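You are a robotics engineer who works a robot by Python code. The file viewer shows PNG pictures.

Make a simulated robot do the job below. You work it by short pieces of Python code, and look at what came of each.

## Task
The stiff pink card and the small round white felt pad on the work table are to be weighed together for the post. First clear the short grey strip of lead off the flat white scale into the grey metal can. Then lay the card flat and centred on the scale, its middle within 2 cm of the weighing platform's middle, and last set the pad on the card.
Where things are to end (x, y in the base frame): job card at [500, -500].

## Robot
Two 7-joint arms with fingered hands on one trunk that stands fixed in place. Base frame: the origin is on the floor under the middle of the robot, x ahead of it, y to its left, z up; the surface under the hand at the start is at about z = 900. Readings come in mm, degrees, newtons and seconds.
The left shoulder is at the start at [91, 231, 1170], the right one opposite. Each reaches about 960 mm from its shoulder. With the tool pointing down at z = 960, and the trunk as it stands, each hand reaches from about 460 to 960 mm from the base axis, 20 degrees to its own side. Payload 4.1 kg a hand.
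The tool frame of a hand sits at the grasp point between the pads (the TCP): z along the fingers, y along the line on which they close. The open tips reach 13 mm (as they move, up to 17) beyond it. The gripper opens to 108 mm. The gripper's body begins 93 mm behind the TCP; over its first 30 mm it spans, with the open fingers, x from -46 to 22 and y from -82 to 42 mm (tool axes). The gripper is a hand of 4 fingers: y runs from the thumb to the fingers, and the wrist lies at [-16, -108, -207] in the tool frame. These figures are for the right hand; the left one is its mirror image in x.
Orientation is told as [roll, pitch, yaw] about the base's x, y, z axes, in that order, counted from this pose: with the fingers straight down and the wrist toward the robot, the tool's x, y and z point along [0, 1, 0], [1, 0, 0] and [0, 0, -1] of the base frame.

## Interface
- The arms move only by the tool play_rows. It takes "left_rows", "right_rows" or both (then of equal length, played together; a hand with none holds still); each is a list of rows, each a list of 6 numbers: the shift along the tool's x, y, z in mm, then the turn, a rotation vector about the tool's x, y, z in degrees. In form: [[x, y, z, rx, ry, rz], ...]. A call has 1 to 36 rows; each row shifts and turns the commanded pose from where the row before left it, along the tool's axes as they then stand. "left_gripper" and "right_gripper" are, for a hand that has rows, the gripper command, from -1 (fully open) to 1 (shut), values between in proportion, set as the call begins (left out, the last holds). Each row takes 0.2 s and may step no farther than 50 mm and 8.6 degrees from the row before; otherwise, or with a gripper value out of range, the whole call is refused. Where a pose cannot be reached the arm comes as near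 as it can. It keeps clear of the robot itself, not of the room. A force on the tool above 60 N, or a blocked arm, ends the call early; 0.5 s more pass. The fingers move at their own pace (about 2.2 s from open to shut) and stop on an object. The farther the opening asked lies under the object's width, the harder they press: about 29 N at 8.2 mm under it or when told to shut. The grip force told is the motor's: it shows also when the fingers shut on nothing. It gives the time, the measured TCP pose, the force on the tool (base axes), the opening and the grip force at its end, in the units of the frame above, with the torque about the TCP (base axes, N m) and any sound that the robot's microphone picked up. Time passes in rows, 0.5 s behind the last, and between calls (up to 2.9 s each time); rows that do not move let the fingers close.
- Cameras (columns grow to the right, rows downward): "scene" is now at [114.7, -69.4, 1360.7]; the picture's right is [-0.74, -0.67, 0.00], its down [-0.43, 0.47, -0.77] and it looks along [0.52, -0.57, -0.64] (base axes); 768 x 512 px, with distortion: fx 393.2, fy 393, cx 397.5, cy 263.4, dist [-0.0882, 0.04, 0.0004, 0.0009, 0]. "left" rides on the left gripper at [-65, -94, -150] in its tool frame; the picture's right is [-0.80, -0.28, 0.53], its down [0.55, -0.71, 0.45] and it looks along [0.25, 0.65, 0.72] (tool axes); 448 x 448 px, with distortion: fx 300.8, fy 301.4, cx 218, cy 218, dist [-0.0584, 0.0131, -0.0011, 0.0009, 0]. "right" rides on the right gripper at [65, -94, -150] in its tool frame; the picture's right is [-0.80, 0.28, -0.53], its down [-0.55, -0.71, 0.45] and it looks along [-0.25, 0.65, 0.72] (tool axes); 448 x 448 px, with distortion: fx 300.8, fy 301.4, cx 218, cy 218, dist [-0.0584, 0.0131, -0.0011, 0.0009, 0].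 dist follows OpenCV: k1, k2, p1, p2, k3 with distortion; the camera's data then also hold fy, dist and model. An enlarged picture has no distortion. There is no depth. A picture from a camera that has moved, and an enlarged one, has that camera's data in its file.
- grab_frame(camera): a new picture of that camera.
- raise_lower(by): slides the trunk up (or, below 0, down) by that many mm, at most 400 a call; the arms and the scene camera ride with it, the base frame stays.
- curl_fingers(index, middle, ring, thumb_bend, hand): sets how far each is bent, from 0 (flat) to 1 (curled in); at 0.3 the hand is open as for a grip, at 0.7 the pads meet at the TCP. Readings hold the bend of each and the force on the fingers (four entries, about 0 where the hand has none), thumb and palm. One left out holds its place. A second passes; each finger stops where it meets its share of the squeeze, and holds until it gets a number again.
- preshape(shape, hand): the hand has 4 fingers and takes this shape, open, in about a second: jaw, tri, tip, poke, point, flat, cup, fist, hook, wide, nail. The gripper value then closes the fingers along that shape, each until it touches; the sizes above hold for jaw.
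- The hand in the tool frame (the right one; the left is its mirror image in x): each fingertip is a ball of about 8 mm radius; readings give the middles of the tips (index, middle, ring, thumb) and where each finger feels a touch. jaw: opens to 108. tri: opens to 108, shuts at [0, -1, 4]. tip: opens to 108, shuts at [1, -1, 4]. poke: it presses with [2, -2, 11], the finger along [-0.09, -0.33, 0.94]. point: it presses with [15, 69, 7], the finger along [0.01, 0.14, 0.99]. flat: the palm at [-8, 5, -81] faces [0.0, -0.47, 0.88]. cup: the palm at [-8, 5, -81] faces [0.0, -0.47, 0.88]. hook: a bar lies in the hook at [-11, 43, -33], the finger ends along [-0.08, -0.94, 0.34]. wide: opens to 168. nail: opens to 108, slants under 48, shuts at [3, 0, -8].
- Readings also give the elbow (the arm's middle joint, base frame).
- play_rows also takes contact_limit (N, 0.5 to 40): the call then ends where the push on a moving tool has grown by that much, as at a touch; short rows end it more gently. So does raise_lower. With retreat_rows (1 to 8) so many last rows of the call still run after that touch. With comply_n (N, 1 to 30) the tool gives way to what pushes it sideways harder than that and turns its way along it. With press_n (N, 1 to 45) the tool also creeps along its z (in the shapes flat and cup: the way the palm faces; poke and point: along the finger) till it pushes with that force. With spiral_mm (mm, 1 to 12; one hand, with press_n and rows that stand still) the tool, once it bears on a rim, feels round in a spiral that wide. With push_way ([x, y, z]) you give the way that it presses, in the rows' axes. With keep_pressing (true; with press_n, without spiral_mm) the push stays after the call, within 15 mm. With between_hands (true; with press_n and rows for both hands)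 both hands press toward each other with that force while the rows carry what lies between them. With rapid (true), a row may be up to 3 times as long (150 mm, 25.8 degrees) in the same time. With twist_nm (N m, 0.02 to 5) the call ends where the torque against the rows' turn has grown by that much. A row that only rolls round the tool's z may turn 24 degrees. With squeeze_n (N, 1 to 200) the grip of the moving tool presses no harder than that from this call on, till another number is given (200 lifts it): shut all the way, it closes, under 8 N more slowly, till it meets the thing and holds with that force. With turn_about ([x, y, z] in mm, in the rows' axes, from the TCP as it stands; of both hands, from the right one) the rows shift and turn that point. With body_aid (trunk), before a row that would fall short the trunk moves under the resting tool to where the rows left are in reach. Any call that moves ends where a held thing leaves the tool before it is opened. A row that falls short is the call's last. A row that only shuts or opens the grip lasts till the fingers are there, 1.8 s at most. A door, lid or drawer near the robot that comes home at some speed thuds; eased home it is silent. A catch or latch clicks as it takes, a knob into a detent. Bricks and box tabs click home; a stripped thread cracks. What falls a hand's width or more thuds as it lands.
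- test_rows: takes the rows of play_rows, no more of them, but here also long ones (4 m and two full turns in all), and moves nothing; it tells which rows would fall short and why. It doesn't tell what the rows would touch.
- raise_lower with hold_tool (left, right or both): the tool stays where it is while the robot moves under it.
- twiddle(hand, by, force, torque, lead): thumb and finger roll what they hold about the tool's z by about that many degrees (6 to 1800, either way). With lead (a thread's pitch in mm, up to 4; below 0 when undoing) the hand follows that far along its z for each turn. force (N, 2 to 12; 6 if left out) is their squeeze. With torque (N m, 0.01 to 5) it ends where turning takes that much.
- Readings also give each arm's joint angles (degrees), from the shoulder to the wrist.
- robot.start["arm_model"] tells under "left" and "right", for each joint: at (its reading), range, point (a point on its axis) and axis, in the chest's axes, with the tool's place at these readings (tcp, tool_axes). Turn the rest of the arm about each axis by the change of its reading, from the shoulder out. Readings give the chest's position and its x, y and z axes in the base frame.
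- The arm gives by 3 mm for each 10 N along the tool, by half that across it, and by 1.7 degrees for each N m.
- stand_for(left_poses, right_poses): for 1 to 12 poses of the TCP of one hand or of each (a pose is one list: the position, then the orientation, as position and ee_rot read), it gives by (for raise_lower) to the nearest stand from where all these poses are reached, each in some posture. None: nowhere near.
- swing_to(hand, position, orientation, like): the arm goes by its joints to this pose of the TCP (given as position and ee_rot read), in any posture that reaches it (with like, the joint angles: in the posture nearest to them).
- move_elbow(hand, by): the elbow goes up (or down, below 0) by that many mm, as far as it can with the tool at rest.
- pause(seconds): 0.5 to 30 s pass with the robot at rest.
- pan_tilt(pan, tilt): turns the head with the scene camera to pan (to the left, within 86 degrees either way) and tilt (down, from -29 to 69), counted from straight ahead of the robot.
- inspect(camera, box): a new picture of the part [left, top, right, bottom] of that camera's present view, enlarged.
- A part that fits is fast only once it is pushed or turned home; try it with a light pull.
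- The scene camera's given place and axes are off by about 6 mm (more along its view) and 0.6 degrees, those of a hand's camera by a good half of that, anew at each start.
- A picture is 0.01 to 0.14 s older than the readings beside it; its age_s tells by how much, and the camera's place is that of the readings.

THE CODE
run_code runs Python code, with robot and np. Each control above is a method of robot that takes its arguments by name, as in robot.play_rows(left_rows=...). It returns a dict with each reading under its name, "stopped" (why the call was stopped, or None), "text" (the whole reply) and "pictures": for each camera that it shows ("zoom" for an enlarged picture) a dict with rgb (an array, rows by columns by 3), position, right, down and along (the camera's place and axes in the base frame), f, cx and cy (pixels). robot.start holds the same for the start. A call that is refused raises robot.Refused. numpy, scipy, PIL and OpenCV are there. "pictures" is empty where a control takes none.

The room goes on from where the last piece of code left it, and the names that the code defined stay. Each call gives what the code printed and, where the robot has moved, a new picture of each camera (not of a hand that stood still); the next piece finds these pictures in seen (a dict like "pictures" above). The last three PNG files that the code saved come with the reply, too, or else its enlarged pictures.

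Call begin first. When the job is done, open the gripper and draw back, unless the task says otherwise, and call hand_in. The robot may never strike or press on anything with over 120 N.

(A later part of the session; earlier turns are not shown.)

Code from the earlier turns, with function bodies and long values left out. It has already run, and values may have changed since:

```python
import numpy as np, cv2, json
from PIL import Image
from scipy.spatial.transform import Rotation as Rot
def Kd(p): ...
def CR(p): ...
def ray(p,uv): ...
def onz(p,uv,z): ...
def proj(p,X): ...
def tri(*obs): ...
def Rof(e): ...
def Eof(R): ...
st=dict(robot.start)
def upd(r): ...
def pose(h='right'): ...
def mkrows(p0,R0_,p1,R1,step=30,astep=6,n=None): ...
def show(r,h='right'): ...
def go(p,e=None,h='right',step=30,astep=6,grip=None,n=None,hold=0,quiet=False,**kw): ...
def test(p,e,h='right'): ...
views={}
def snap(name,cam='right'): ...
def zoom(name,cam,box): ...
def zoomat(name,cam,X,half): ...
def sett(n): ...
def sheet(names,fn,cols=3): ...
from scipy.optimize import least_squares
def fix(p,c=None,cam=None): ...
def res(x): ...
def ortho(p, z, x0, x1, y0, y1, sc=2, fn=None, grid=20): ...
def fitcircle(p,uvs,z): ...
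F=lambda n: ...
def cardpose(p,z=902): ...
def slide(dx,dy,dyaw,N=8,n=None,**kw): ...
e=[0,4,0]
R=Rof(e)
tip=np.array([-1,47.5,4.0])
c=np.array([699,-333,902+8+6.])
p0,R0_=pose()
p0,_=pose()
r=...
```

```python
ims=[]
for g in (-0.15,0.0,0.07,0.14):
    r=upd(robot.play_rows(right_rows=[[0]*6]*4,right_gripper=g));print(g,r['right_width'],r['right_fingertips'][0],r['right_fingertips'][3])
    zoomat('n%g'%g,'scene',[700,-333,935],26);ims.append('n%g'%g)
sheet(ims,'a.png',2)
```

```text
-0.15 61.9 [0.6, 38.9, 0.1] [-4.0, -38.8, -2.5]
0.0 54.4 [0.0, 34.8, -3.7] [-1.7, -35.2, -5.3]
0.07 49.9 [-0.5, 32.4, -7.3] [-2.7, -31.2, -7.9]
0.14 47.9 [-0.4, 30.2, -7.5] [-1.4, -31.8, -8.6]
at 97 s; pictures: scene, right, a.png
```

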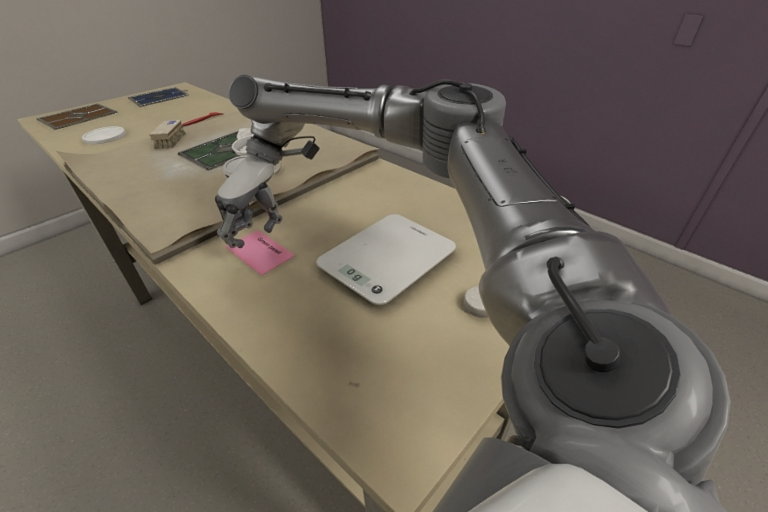

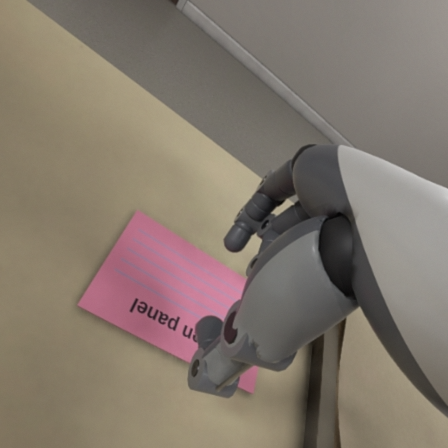

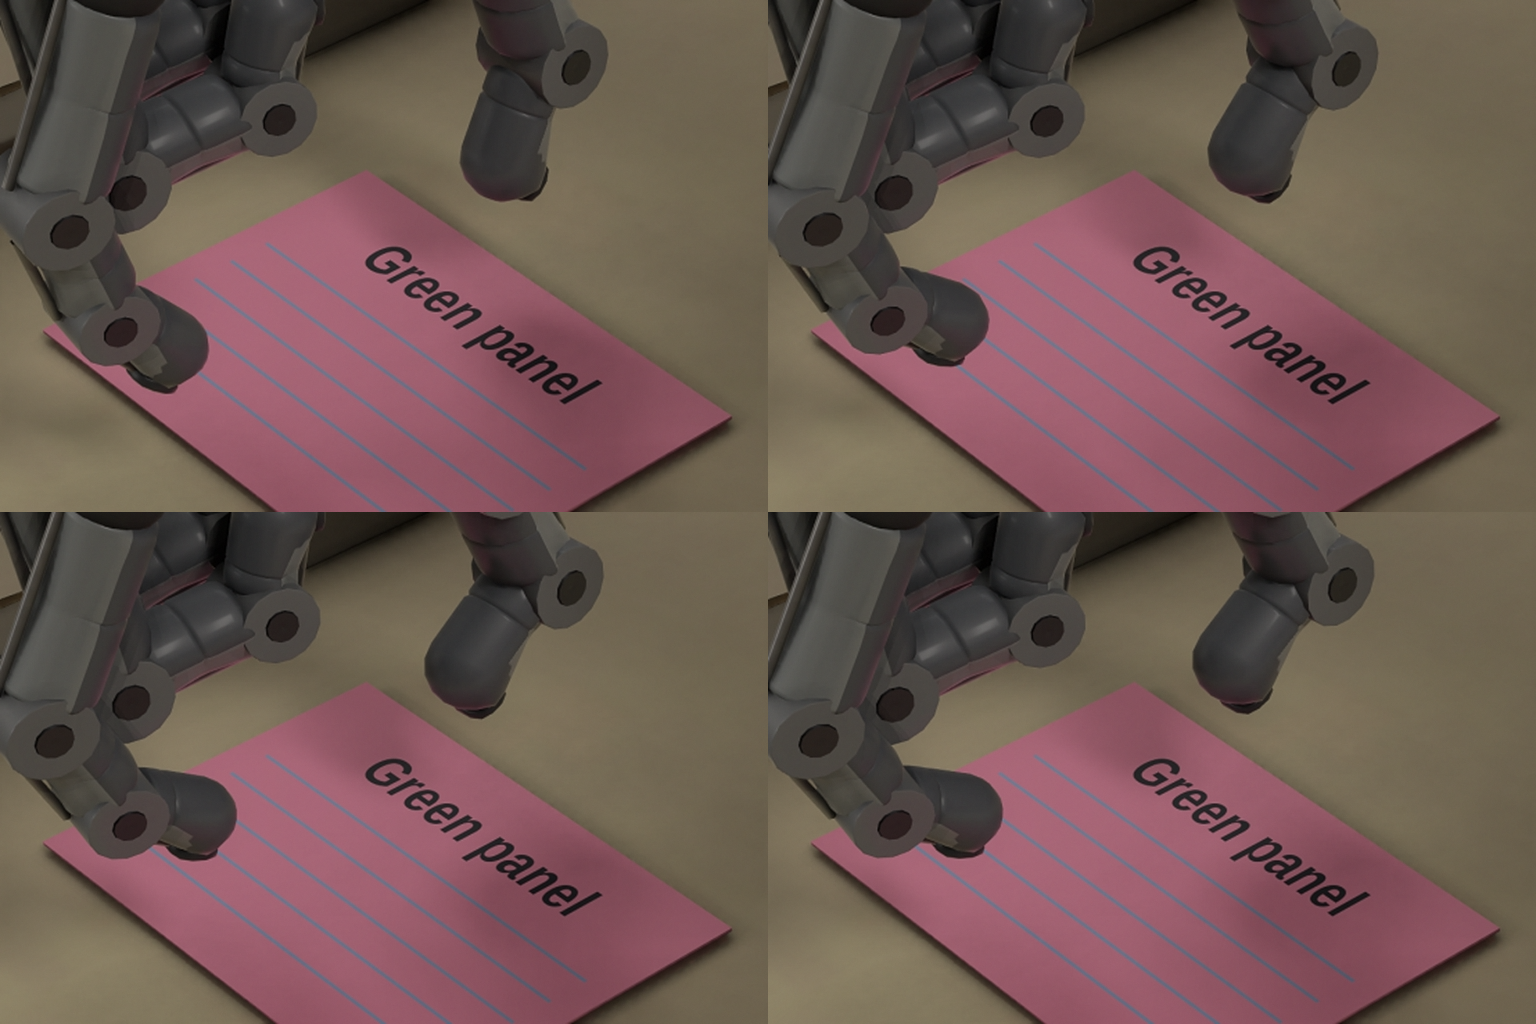

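```python
e=[0,-1.3,90]
go([697.5,-333.7,920],e,step=6,grip=-0.28,hold=5);print(st['right_fingertips'])
go([697.5,-333.7,918],e,step=6,hold=1)
go([697.5,-333.7,906],e,step=2,contact_limit=2)
r=upd(robot.play_rows(right_rows=[[0]*6]*5,press_n=4));show(r);print(r['right_fingertips'])
zoomat('K8s','scene',[700,-333,910],30);zoomat('K8z','right',[700,-333,902],120);
```

```text
t 98.7 stop None | right p [698.2, -332.7, 919.5] e [-0.1, -0.9, 90.2] F [-0.5, 0.0, -0.2] w 69.8 ff 0.1 [0.0, 0.0, 0.0, 0.1, 0.0, 0.0]
    ["right joints allow a turn about the tool's z of: [220.0, -110.0]"]
[[0.4, 41.9, 3.4], [-9.0, -4.5, -51.8], [-27.4, -8.3, -60.4], [-4.6, -41.9, 1.9]]
t 99.2 stop None | right p [696.6, -333.9, 918.0] e [0.0, -1.6, 90.2] F [0.0, 0.0, -0.4] w 69.8 ff 0.1 [0.0, 0.0, 0.0, 0.1, 0.0, 0.1]
    ["right joints allow a turn about the tool's z of: [220.0, -110.0]"]
t 100.8 stop stopped in row 6 (right hand): the force on the tool changed by as much as was asked; the commanded pose now lies on the row's line, as far along as the tool got | right p [697.0, -333.9, 913.1] e [0.1, -1.6, 90.2] F [-0.3, -0.4, 0.6] w 69.8 ff 0.1 [0.1, 0.0, 0.0, 0.0, 1.3, 0.0]
    ["right joints allow a turn about the tool's z of: [220.0, -110.0]", "stopped in row 6 (right hand): the force on the tool changed by as much as was asked; the commanded pose now lies on the row's line, as far along as the tool got"]
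t 102.0 stop None | right p [696.6, -335.4, 912.1] e [0.0, -1.3, 90.2] F [-0.2, -0.3, 2.8] w 69.8 ff 0.0 [0.0, 0.0, 0.0, 0.1, 3.3, 0.1]
    ["right joints allow a turn about the tool's z of: [220.0, -110.0]"]
[[0.4, 41.9, 3.4], [-9.0, -4.5, -51.8], [-27.4, -8.3, -60.4], [-4.3, -42.1, 0.7]]
at 102 s; pictures: scene, right, 173_zoom.png, 175_zoom.png
```

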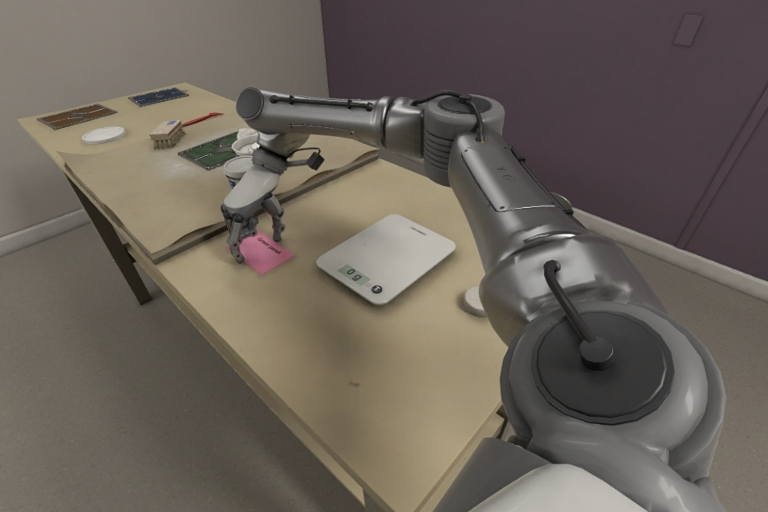

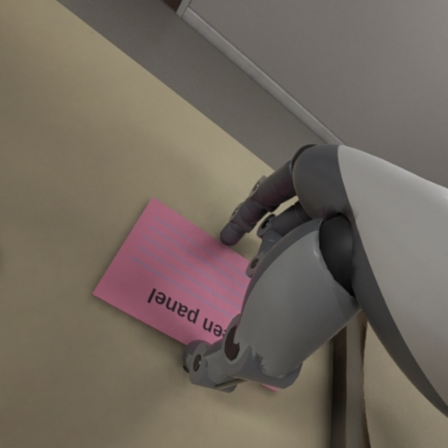

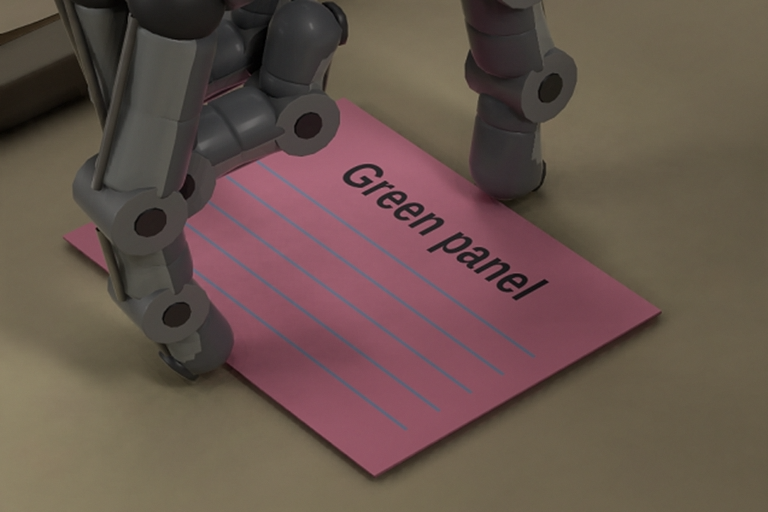

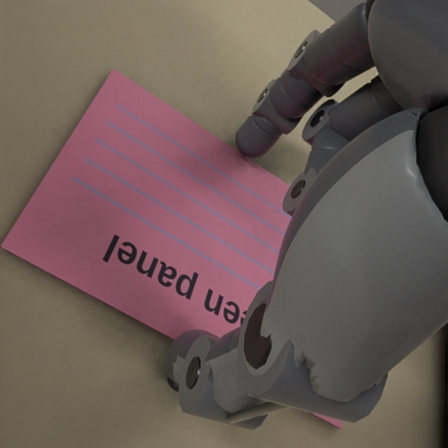

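```python
def balance(N=5,it=6,fi=0):
    for i in range(it):
        f=st['right_finger forces'];a,b=f[fi],f[4]
        if min(a,b)>0.22*N: break
        d=0.3 if b>a else -0.3
        if a+b<0.4*N: d=0
        r=upd(robot.play_rows(right_rows=[[0,0,0,d,0,0]]+[[0]*6]*3,press_n=N));show(r)
balance()
r=upd(robot.play_rows(right_rows=[[0]*6]*5,right_gripper=-0.19,squeeze_n=4,press_n=5));show(r);print(r['right_fingertips'])
r=upd(robot.play_rows(right_rows=[[0]*6]*5,press_n=5));show(r);print(r['right_fingertips'])
balance()
zoomat('K9s','scene',[700,-333,910],30);zoomat('K9z','right',[700,-333,902],120);
```

```text
t 103.0 stop None | right p [696.7, -335.1, 911.7] e [0.1, -0.7, 90.1] F [0.6, -0.4, 4.8] w 69.7 ff 0.0 [0.0, 0.0, 0.0, 0.0, 4.5, 0.0]
    ["right joints allow a turn about the tool's z of: [220.0, -110.0]"]
t 104.0 stop None | right p [696.9, -334.0, 912.2] e [0.0, -0.6, 90.1] F [0.7, 0.9, 3.7] w 68.9 ff 0.1 [0.1, 0.0, 0.0, 0.0, 4.2, 0.1]
    ["right joints allow a turn about the tool's z of: [220.0, -110.0]"]
t 105.2 stop None | right p [697.0, -334.2, 912.0] e [0.1, -0.2, 90.2] F [-0.3, -1.3, 4.3] w 68.9 ff 0.0 [0.0, 0.0, 0.0, 0.0, 4.4, 0.1]
    ["right joints allow a turn about the tool's z of: [220.0, -110.0]"]
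t 106.5 stop None | right p [696.9, -334.2, 912.5] e [0.0, -0.1, 90.2] F [-0.1, -1.0, 6.1] w 69.8 ff 0.1 [2.1, 0.0, 0.0, 0.0, 3.0, 0.0]
    ["right joints allow a turn about the tool's z of: [220.0, -110.0]"]
t 107.8 stop None | right p [696.9, -334.0, 912.4] e [0.0, -0.3, 90.1] F [0.4, 0.0, 4.6] w 68.9 ff 4.4 [2.5, 0.0, 0.0, 0.0, 2.8, 0.0]
    ["right joints allow a turn about the tool's z of: [220.0, -110.0]"]
[[0.2, 38.5, 3.5], [-9.0, -4.0, -58.8], [-26.5, -6.0, -67.4], [-3.8, -37.9, 1.0]]
t 109.0 stop None | right p [696.9, -334.0, 912.4] e [0.0, -0.3, 90.1] F [0.3, 0.3, 5.0] w 68.9 ff 3.8 [2.7, 0.1, 0.0, 0.1, 2.8, 0.0]
    ["right joints allow a turn about the tool's z of: [220.0, -110.0]"]
[[0.2, 38.5, 3.5], [-9.0, -4.0, -58.8], [-26.5, -6.0, -67.4], [-3.8, -37.9, 1.0]]
at 109 s; pictures: scene, 184_zoom.png, 186_zoom.png
```

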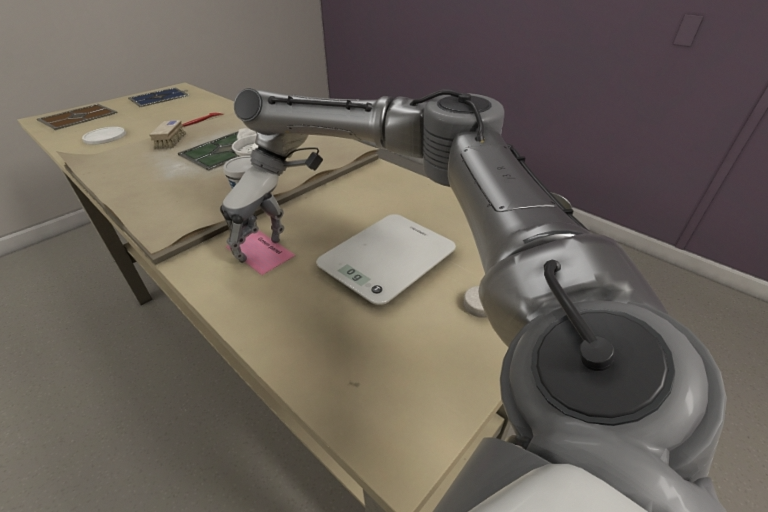

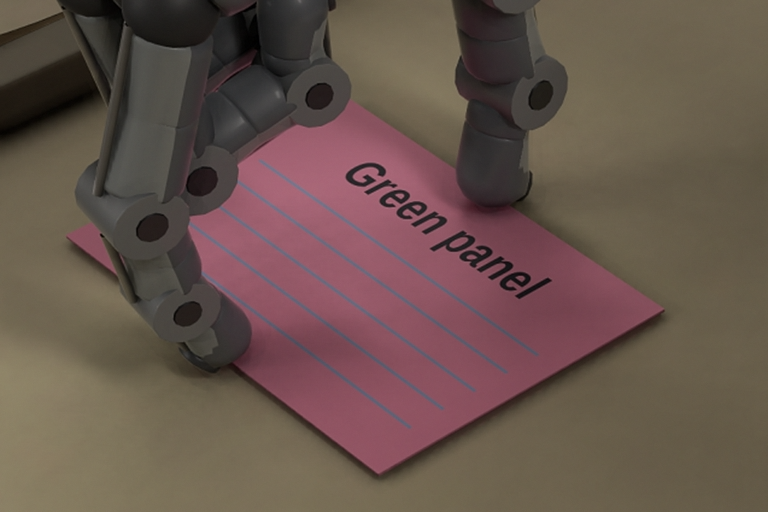

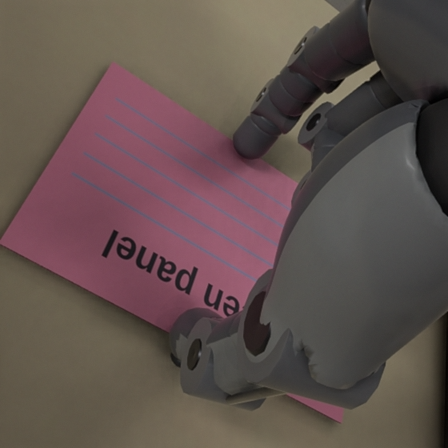

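```python
r=upd(robot.play_rows(right_rows=[[0]*6]*7,right_gripper=0.05,squeeze_n=7,press_n=4));show(r);print(r['right_fingertips'])
zoomat('K10s','scene',[700,-333,910],30);zoomat('K10z','right',[700,-333,902],120);
```

```text
t 110.6 stop None | right p [697.0, -333.8, 912.1] e [0.1, -0.4, 90.1] F [-1.8, -0.2, 4.3] w 68.3 ff 7.6 [5.9, 0.1, 0.0, 0.0, 6.0, 0.1]
    ["right joints allow a turn about the tool's z of: [220.0, -110.0]"]
[[1.3, 35.5, 3.0], [-8.7, -3.3, -63.5], [-27.6, -4.5, -70.6], [-3.7, -36.5, 1.0]]
at 111 s; pictures: scene, 190_zoom.png, 192_zoom.png
```

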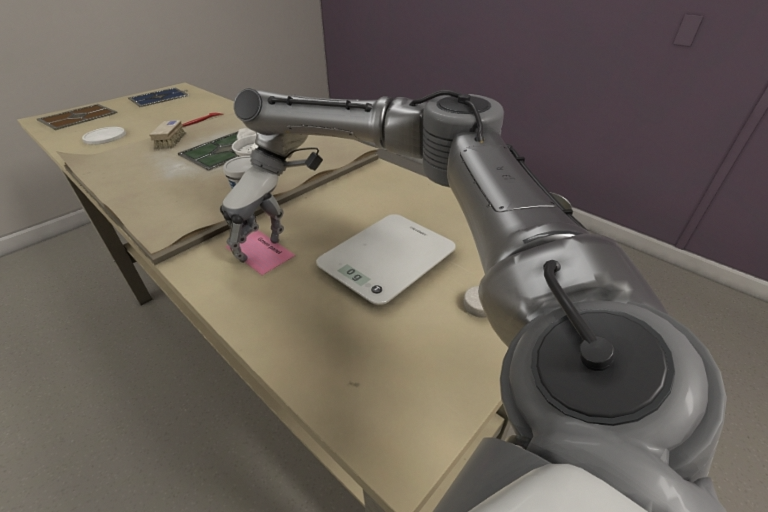

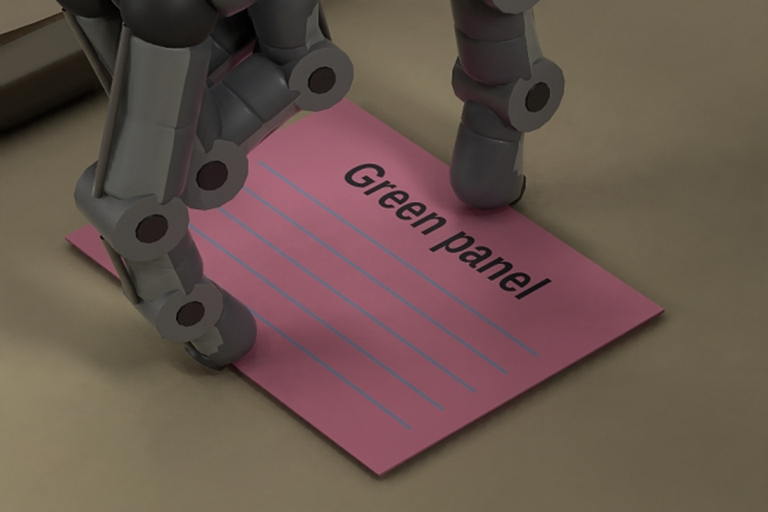

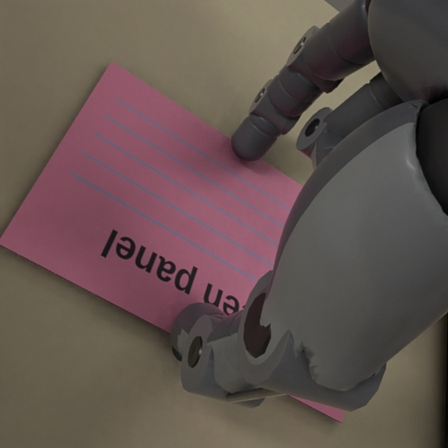

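```python
r=upd(robot.play_rows(right_rows=[[0,0,-1,0,0,0]]*4+[[0,0,-2,0,0,0]]*3+[[0]*6]*3));show(r);print(r['right_fingertips'])
zoomat('K11s','scene',[700,-333,910],30);zoomat('K11z','right',[700,-333,910],120);
```

```text
t 112.7 stop None | right p [696.2, -334.8, 919.0] e [0.1, -0.3, 90.1] F [-0.6, 0.3, 0.3] w 68.5 ff 7.0 [3.6, 0.0, 0.0, 0.1, 4.0, 0.1]
    ["right joints allow a turn about the tool's z of: [220.0, -110.0]"]
[[-0.2, 35.9, 2.6], [-8.7, -3.3, -63.5], [-27.6, -4.5, -70.6], [-2.1, -36.4, 1.8]]
at 113 s; pictures: scene, right, 196_zoom.png, 198_zoom.png
```

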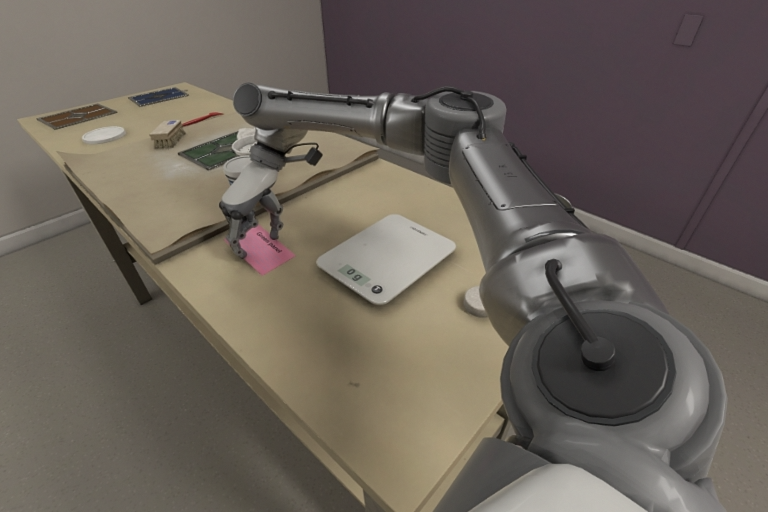

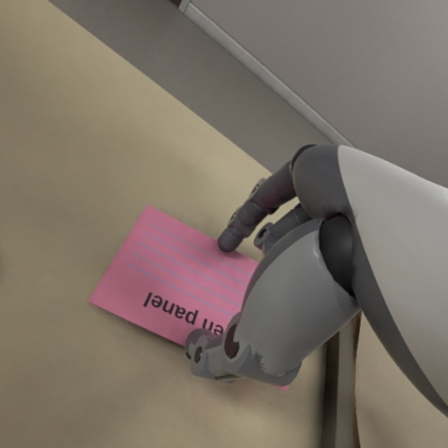

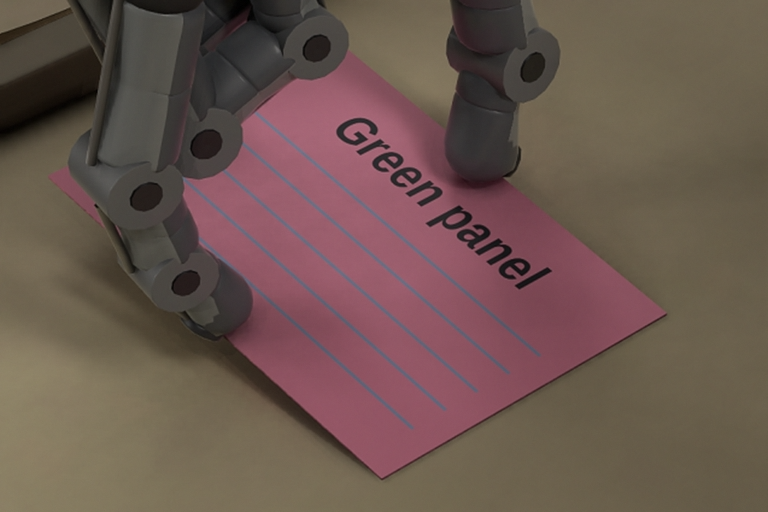

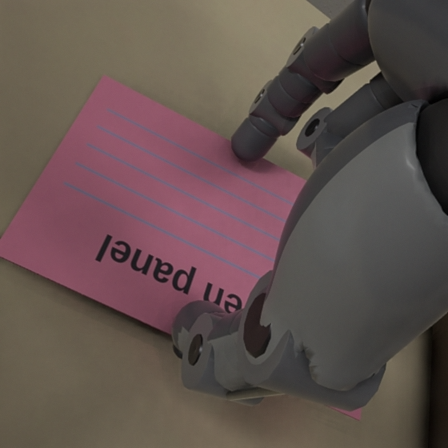

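```python
r=upd(robot.play_rows(right_rows=[[0,0,-1.5,0,0,0]]*6+[[0]*6]*3));show(r);print(r['right_fingertips'])
zoomat('K12s','scene',[700,-333,915],34);zoomat('K12z','right',[700,-333,915],130);
```

```text
t 114.6 stop None | right p [696.3, -335.3, 928.5] e [0.1, -0.3, 90.1] F [0.0, -0.7, -0.8] w 68.5 ff 7.5 [4.5, 0.0, 0.1, 0.0, 3.2, 0.0]
    ["right joints allow a turn about the tool's z of: [220.0, -110.0]"]
[[-0.3, 35.4, 2.7], [-8.7, -3.3, -63.5], [-27.6, -4.5, -70.6], [-2.1, -36.4, 1.8]]
at 115 s; pictures: scene, right, 202_zoom.png, 204_zoom.png
```

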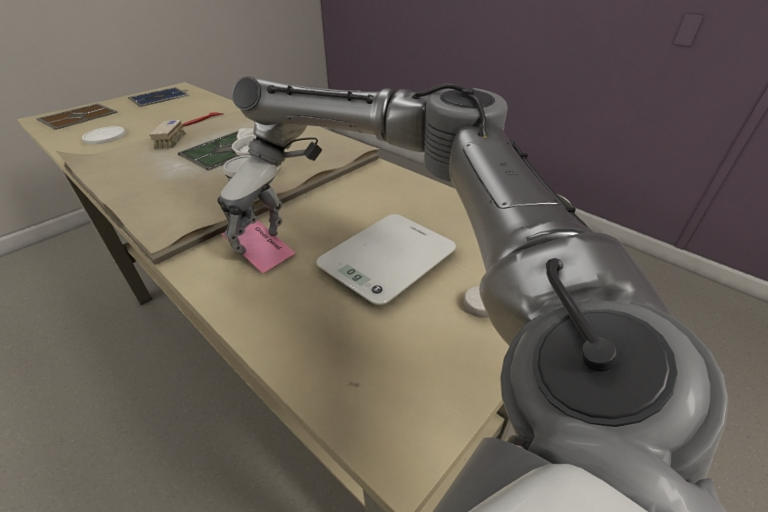

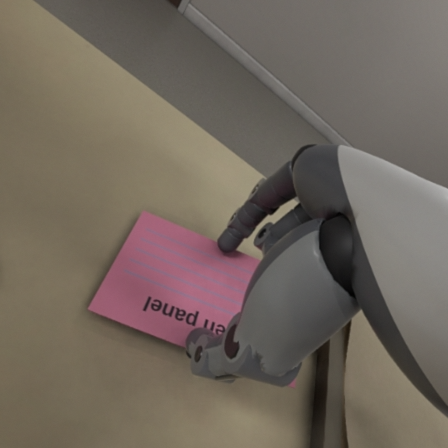

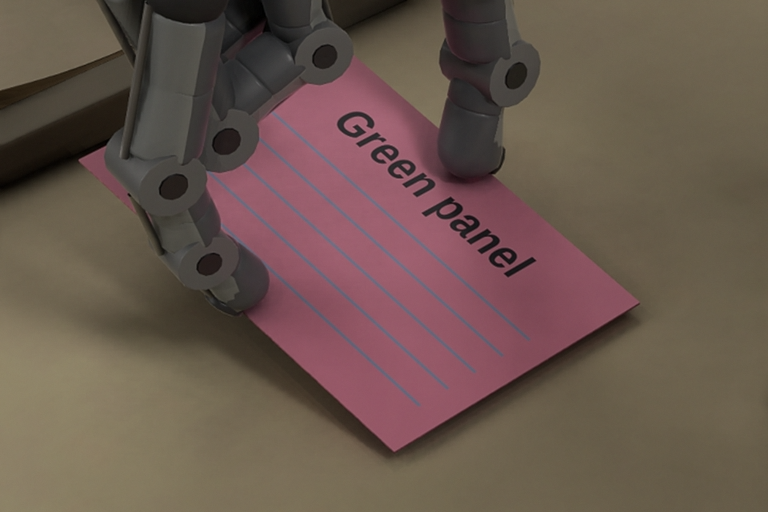

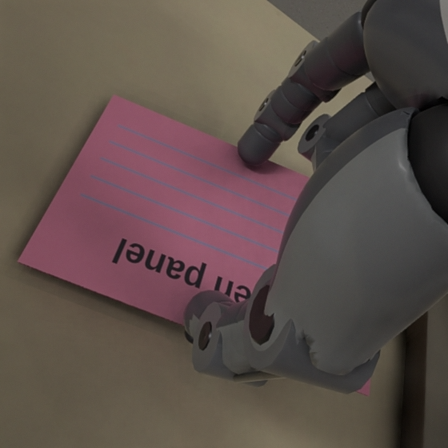

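```python
CM={'A':[62.6,37.6,0],'B':[62.6,-37.6,0],'C':[-62.6,-37.6,0],'D':[-62.6,37.6,0]}
def fitcard(ob,x0):
    def f(x):
        R=Rot.from_euler('xyz',x[3:],degrees=True).as_matrix();o=[]
        for vn,k,uv in ob:
            oo,v=ray(F(vn),uv);d=x[:3]+R@np.array(CM[k])-oo;o+=list(d-v*(d@v))
        return np.array(o)
    so=least_squares(f,np.array(x0,float));x=so.x;R=Rot.from_euler('xyz',x[3:],degrees=True).as_matrix()
    print('card',x,'rms',np.sqrt(np.mean(so.fun**2)),{k:(x[:3]+R@np.array(v)).round(1) for k,v in CM.items()});return x
fitcard([('K10s','A',(65,239)),('K10s','C',(664,311)),('K10s','D',(380,474)),('K10z','D',(109,64)),('K10z','C',(0,244)),('K10z','B',(342,423))],[700,-333,902,0,0,0])
fitcard([('K11s','A',(49,177)),('K11s','C',(667,314)),('K11s','D',(382,479)),('K11z','D',(104,75)),('K11z','B',(360,420))],[700,-333,902,0,0,0])
fitcard([('K12s','A',(78,159)),('K12s','C',(639,303)),('K12s','D',(394,452)),('K12z','D',(112,96)),('K12z','C',(17,262)),('K12z','B',(369,395))],[700,-333,902,0,0,0])
r=upd(robot.pause(seconds=2));show(r)
zoomat('K13s','scene',[700,-333,915],34);zoomat('K13z','right',[700,-333,915],130);
```

```text
card [ 697.89 -334.68  903.34   -0.02   -0.33    0.82] rms 0.3208539054865979 {'A': array([ 759.9, -296.2,  903.7]), 'B': array([ 761. , -371.4,  903.7]), 'C': array([ 635.8, -373.2,  903. ]), 'D': array([ 634.8, -298. ,  903. ])}
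card [ 697.13 -334.8   911.88    0.26   -9.07    0.71] rms 0.06989700009128015 {'A': array([ 758.5, -296.4,  921.9]), 'B': array([ 759.4, -371.6,  921.6]), 'C': array([ 635.8, -373.2,  901.8]), 'D': array([ 634.8, -298. ,  902.2])}
card [ 697.53 -335.41  921.11   -0.32  -14.85    2.46] rms 0.21672012827092899 {'A': array([ 756.4, -295.2,  937. ]), 'B': array([ 759.5, -370.4,  937.4]), 'C': array([ 638.6, -375.6,  905.3]), 'D': array([ 635.5, -300.4,  904.9])}
t 116.6 stop None | right p [696.2, -335.3, 928.4] e [0.1, -0.3, 90.1] F [0.4, 0.0, 0.4] w 68.5 ff 6.5 [4.6, 0.0, 0.1, 0.0, 3.2, 0.1]
at 117 s; pictures: scene, 208_zoom.png, 210_zoom.png
```

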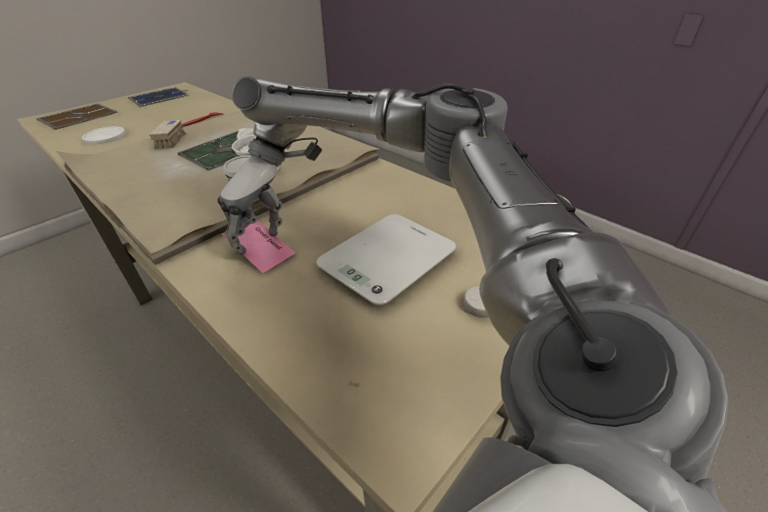

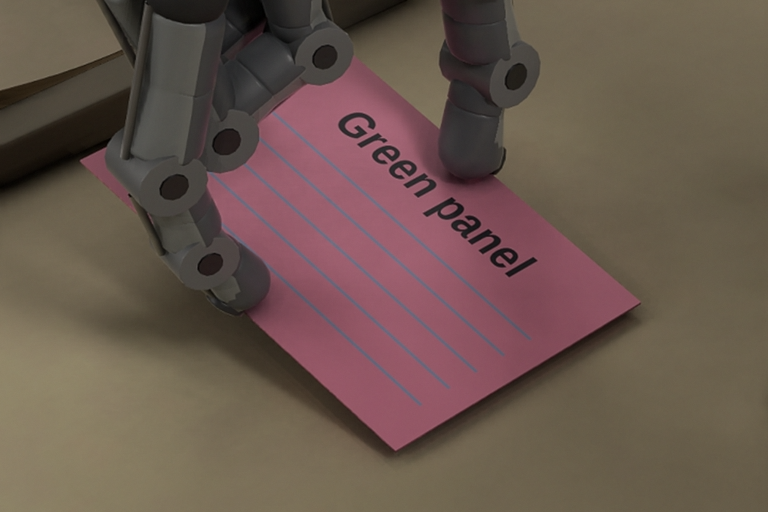

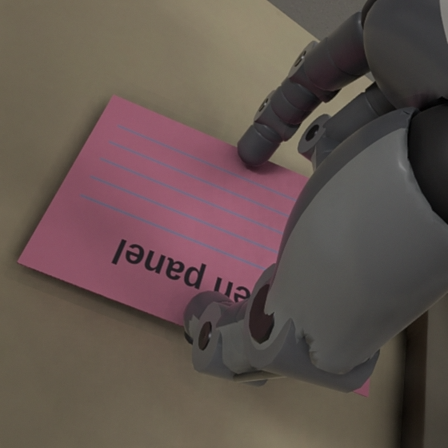

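```python
r=upd(robot.play_rows(right_rows=[[0,0,-3,0,0,0]]*9+[[0]*6]*2));show(r);print(r['right_fingertips'])
p0,R0_=pose()
rows=mkrows(p0,R0_,[498,-497,p0[2]],R0_,15)+mkrows(np.array([498,-497,p0[2]]),R0_,[498,-497,928],R0_,10)
print(robot.test_rows(right_rows=rows)['text'], st['right_joint angles'])
zoomat('K14s','scene',[700,-333,945],36);zoomat('K14z','right',[698,-333,945],130);
```

```text
t 119.3 stop None | right p [696.2, -333.9, 955.5] e [0.1, -0.3, 90.1] F [0.1, -0.2, 0.3] w 68.8 ff 6.8 [4.6, 0.0, 0.1, 0.1, 3.3, 0.0]
    ["right joints allow a turn about the tool's z of: [250.0, -60.0]"]
[[-0.3, 35.4, 2.7], [-8.7, -3.3, -63.5], [-27.6, -4.5, -70.6], [-2.1, -36.4, 1.8]]
every row is in reach
right fingertips at the last pose, as now bent (base frame): [[498.0, -462.0, 925.0], [507.0, -500.0, 991.0], [525.0, -502.0, 999.0], [501.0, -533.0, 927.0]] [76.5, 63.8, -66.4, 71.6, 127.1, -78.4, -69.1]
at 119 s; pictures: scene, right, 215_zoom.png, 217_zoom.png
```

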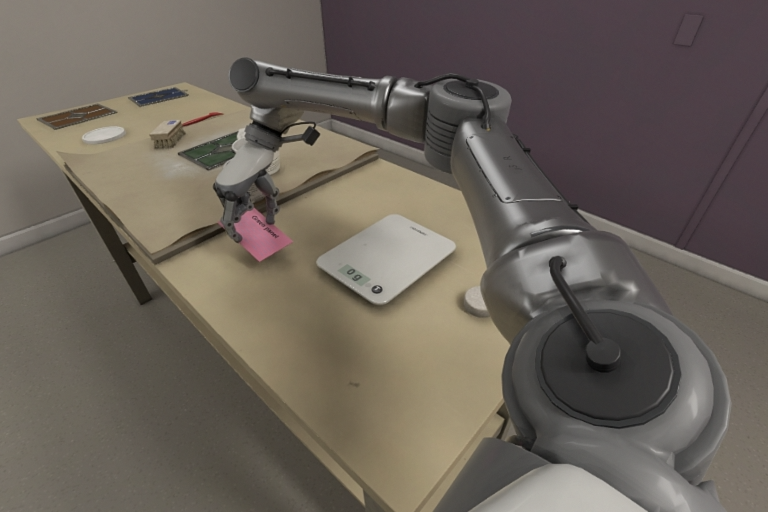

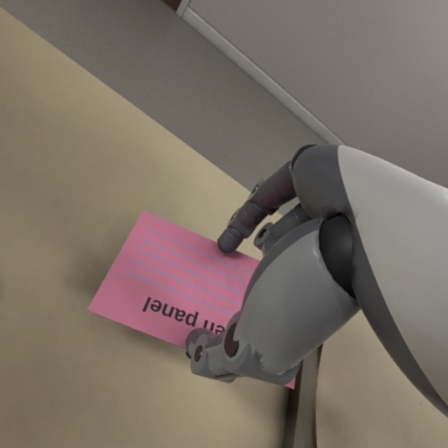

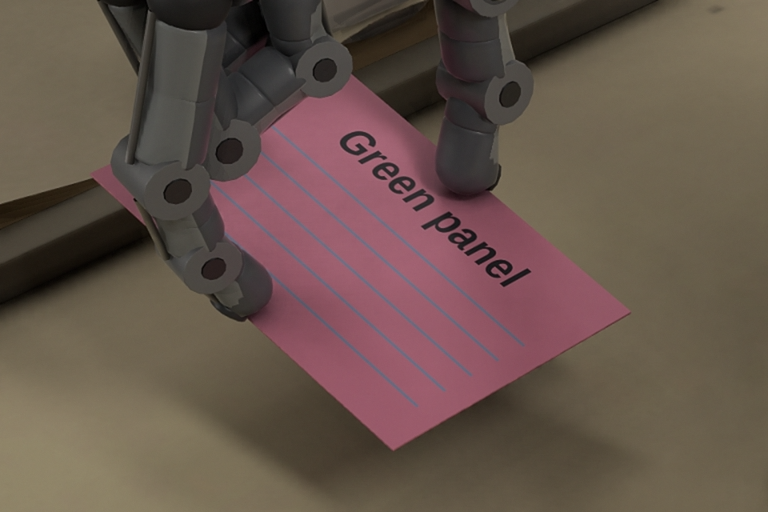

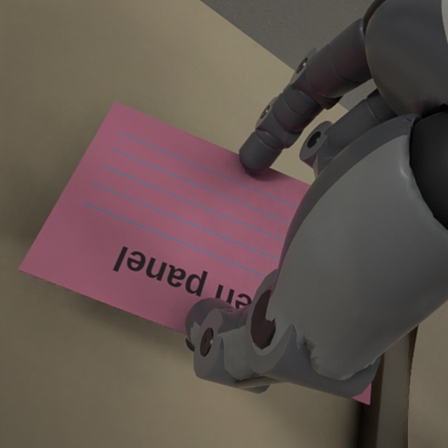

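```python
go([498.3,-495.5,957],[0,-0.3,89],step=8,hold=2);print(st['right_fingertips'])
snap('K15');zoomat('K15s','scene',[500,-490,930],55);zoomat('K15z','right',[500,-496,945],140);
```

```text
t 125.8 stop stopped in row 30 (right hand): the held thing left the tool; the commanded pose is now the measured one | right p [519.9, -478.4, 958.1] e [0.2, -0.1, 89.3] F [-0.2, -0.4, -0.1] w 58.9 ff 2.3 [0.0, 0.0, 0.0, 0.0, 0.1, 0.0]
    ["right joints allow a turn about the tool's z of: [210.0, -120.0]", 'stopped in row 30 (right hand): the held thing left the tool; the commanded pose is now the measured one']
[[0.1, 36.5, -2.9], [-9.7, -3.6, -51.1], [-26.8, -8.0, -60.1], [-3.3, -36.5, -4.2]]
at 126 s; pictures: scene, right, 222_zoom.png, 224_zoom.png
```

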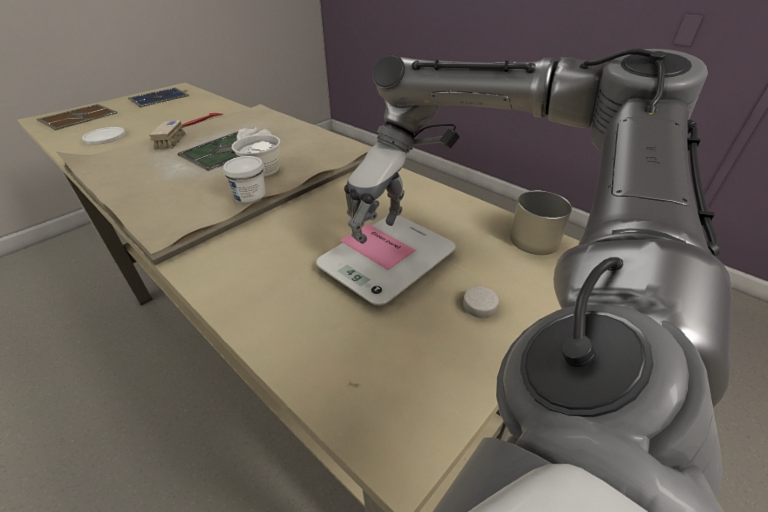

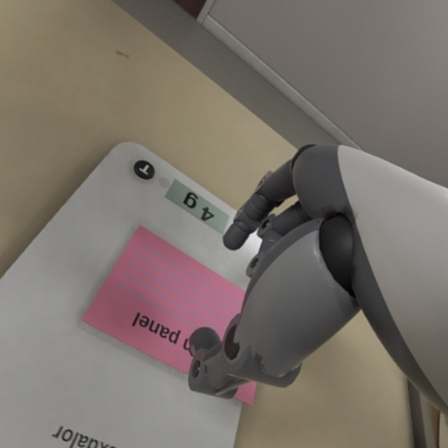

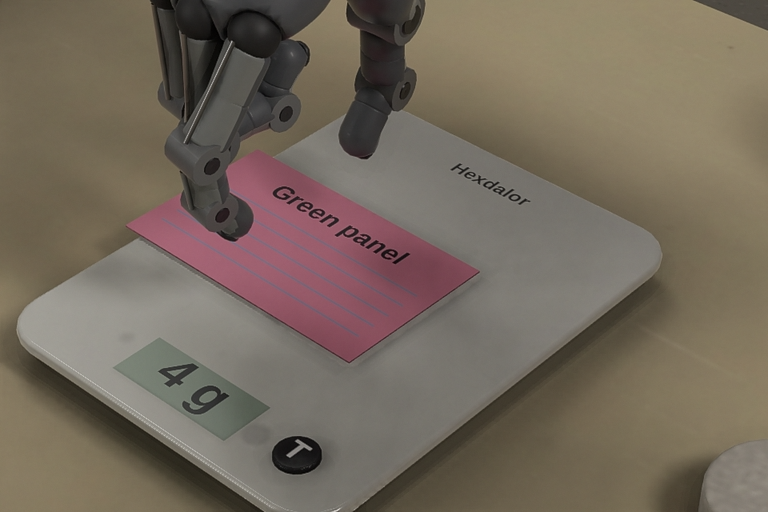

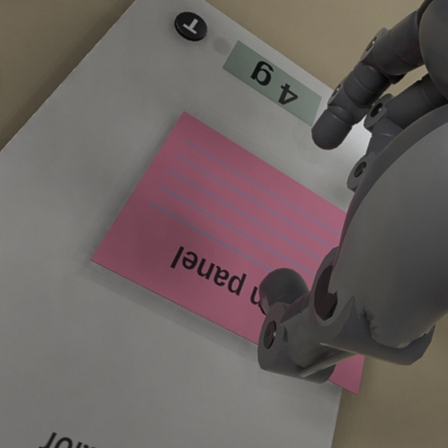

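```python
xc=fitcard([('K15s','A',(125,226)),('K15s','B',(255,150)),('K15s','C',(481,272)),('K15s','D',(350,362)),('K15z','D',(184,112)),('K15z','C',(90,259)),('K15z','B',(359,394))],[530,-470,920,0,0,0])
Image.fromarray(np.hstack([ortho(views['K15'],919,400,620,-610,-350,2.5),ortho(views['K15s'],919,400,620,-610,-350,2.5)])).save('a.png')
```

```text
card [ 526.67 -482.58  920.89    0.3    -0.66   -0.32] rms 0.51674056639448 {'A': array([ 589.5, -445.3,  921.8]), 'B': array([ 589.1, -520.5,  921.4]), 'C': array([ 463.9, -519.8,  920. ]), 'D': array([ 464.3, -444.6,  920.4])}
at 126 s; pictures: a.png
```

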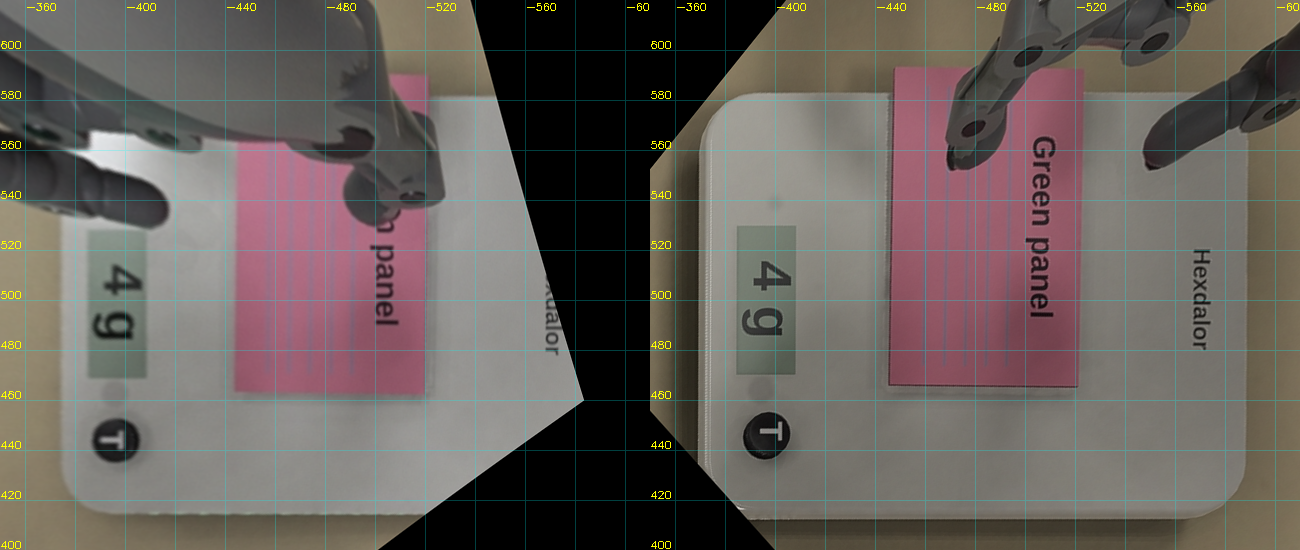

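```python
e=[0,-0.2,90]
go([525,-482.3,940],e,step=6,grip=-0.3,hold=5);print(st['right_fingertips'])
go([525,-482.3,935],e,step=6,hold=1)
go([525,-482.3,924],e,step=2,contact_limit=2)
r=upd(robot.play_rows(right_rows=[[0]*6]*5,press_n=4));show(r);print(r['right_fingertips'])
balance(4)
zoomat('K16s','scene',[520,-483,930],42);zoomat('K16z','right',[525,-483,920],130);
```

```text
t 127.8 stop None | right p [524.9, -483.8, 939.5] e [0.3, -0.2, 89.8] F [0.5, 0.0, 0.4] w 70.2 ff 0.1 [0.0, 0.0, 0.1, 0.0, 0.0, 0.0]
    ["right joints allow a turn about the tool's z of: [60.0, -120.0]"]
[[0.1, 42.4, 2.6], [-9.7, -3.6, -51.1], [-26.8, -8.0, -60.1], [-3.6, -42.8, 1.7]]
t 128.5 stop None | right p [525.2, -480.8, 935.7] e [-0.5, -0.3, 90.3] F [-0.4, -0.2, -0.2] w 70.2 ff 0.1 [0.0, 0.0, 0.0, 0.1, 0.0, 0.1]
    ["right joints allow a turn about the tool's z of: [60.0, -120.0]"]
t 130.0 stop stopped in row 5 (right hand): the force on the tool changed by as much as was asked; the commanded pose now lies on the row's line, as far along as the tool got | right p [524.8, -482.0, 929.1] e [-0.1, -0.2, 90.0] F [-1.2, 0.2, 0.3] w 70.1 ff 0.1 [0.5, 0.0, 0.0, 0.0, 0.2, 0.0]
    ["right joints allow a turn about the tool's z of: [60.0, -120.0]", "stopped in row 5 (right hand): the force on the tool changed by as much as was asked; the commanded pose now lies on the row's line, as far along as the tool got"]
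t 131.5 stop None | right p [526.2, -482.7, 930.1] e [-0.1, -0.1, 89.9] F [-0.7, 0.1, 3.4] w 71.1 ff 0.1 [0.0, 0.0, 0.0, 0.0, 4.1, 0.0]
    ["right joints allow a turn about the tool's z of: [60.0, -120.0]"]
[[0.4, 42.4, 4.5], [-9.7, -3.6, -51.1], [-26.8, -8.0, -60.1], [-4.9, -43.0, 3.0]]
t 132.6 stop None | right p [526.0, -482.5, 930.0] e [-0.2, -0.1, 90.0] F [1.1, -1.1, 6.4] w 70.6 ff 0.0 [6.1, 0.1, 0.0, 0.0, 0.1, 0.1]
    ["right joints allow a turn about the tool's z of: [60.0, -120.0]"]
t 133.7 stop None | right p [525.0, -481.5, 929.6] e [-0.2, 0.0, 90.1] F [0.4, 0.8, 5.1] w 70.5 ff 0.0 [1.3, 0.1, 0.1, 0.0, 3.6, 0.1]
    ["right joints allow a turn about the tool's z of: [60.0, -120.0]"]
at 134 s; pictures: scene, right, 233_zoom.png, 235_zoom.png
```

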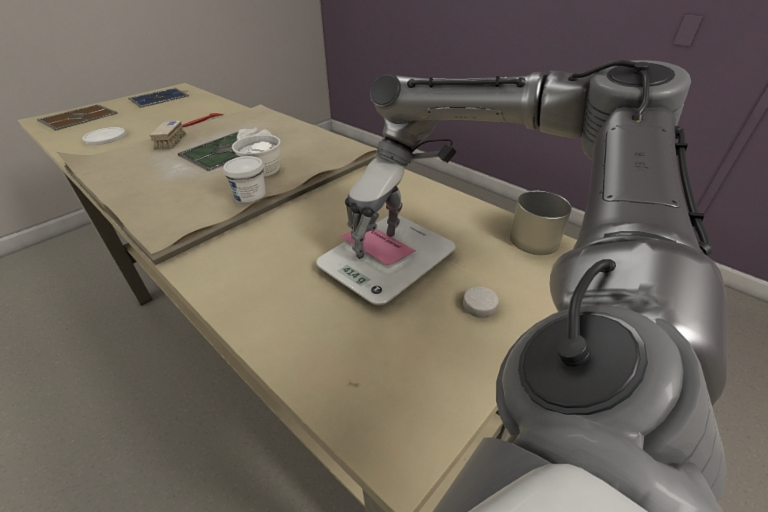

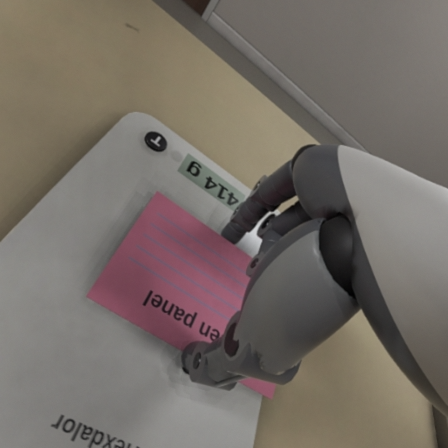

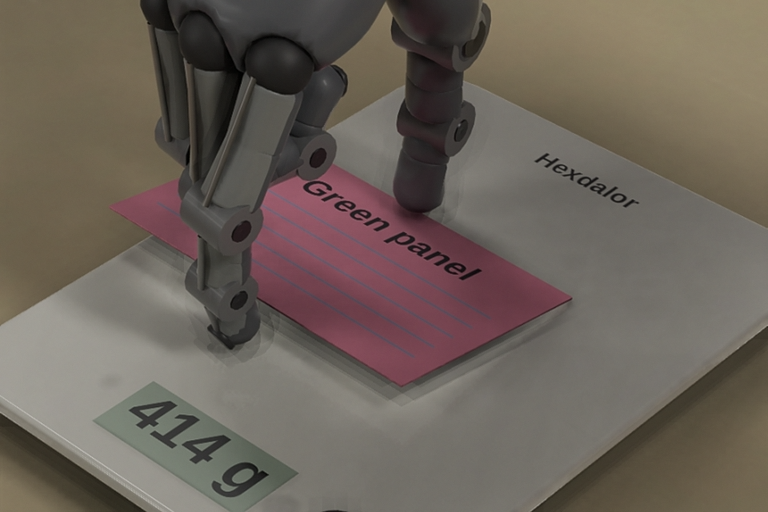

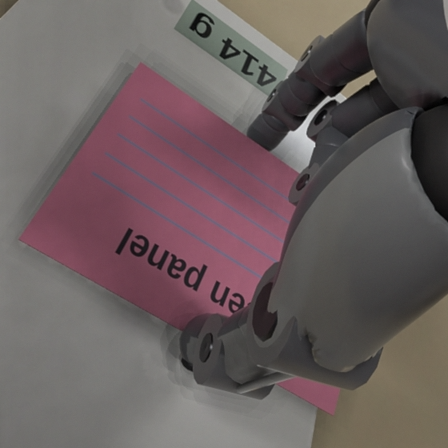

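```python
xc=fitcard([('K16s','A',(110,208)),('K16s','C',(573,297)),('K16s','D',(402,386)),('K16z','D',(141,63)),('K16z','C',(18,240)),('K16z','B',(334,414))],[530,-470,920,0,0,0])
r=upd(robot.play_rows(right_rows=[[0,0,-1,0,0,0]]*4+[[0,0,-2,0,0,0]]*4+[[0]*6]*2));show(r)
zoomat('K17s','scene',[520,-483,930],42);zoomat('K17z','right',[525,-483,920],130);
```

```text
card [ 526.15 -483.7   924.93    8.22   -0.2    -1.15] rms 0.6468951633015382 {'A': array([ 589.5, -447.8,  930.5]), 'B': array([ 588. , -522.2,  919.8]), 'C': array([ 462.8, -519.6,  919.3]), 'D': array([ 464.3, -445.2,  930.1])}
t 135.8 stop None | right p [524.0, -481.8, 940.2] e [-0.1, -0.2, 90.0] F [0.4, -0.2, -0.3] w 70.5 ff 0.1 [0.1, 0.0, 0.0, 0.0, 0.0, 0.1]
    ["right joints allow a turn about the tool's z of: [60.0, -120.0]"]
at 136 s; pictures: scene, right, 239_zoom.png, 241_zoom.png
```

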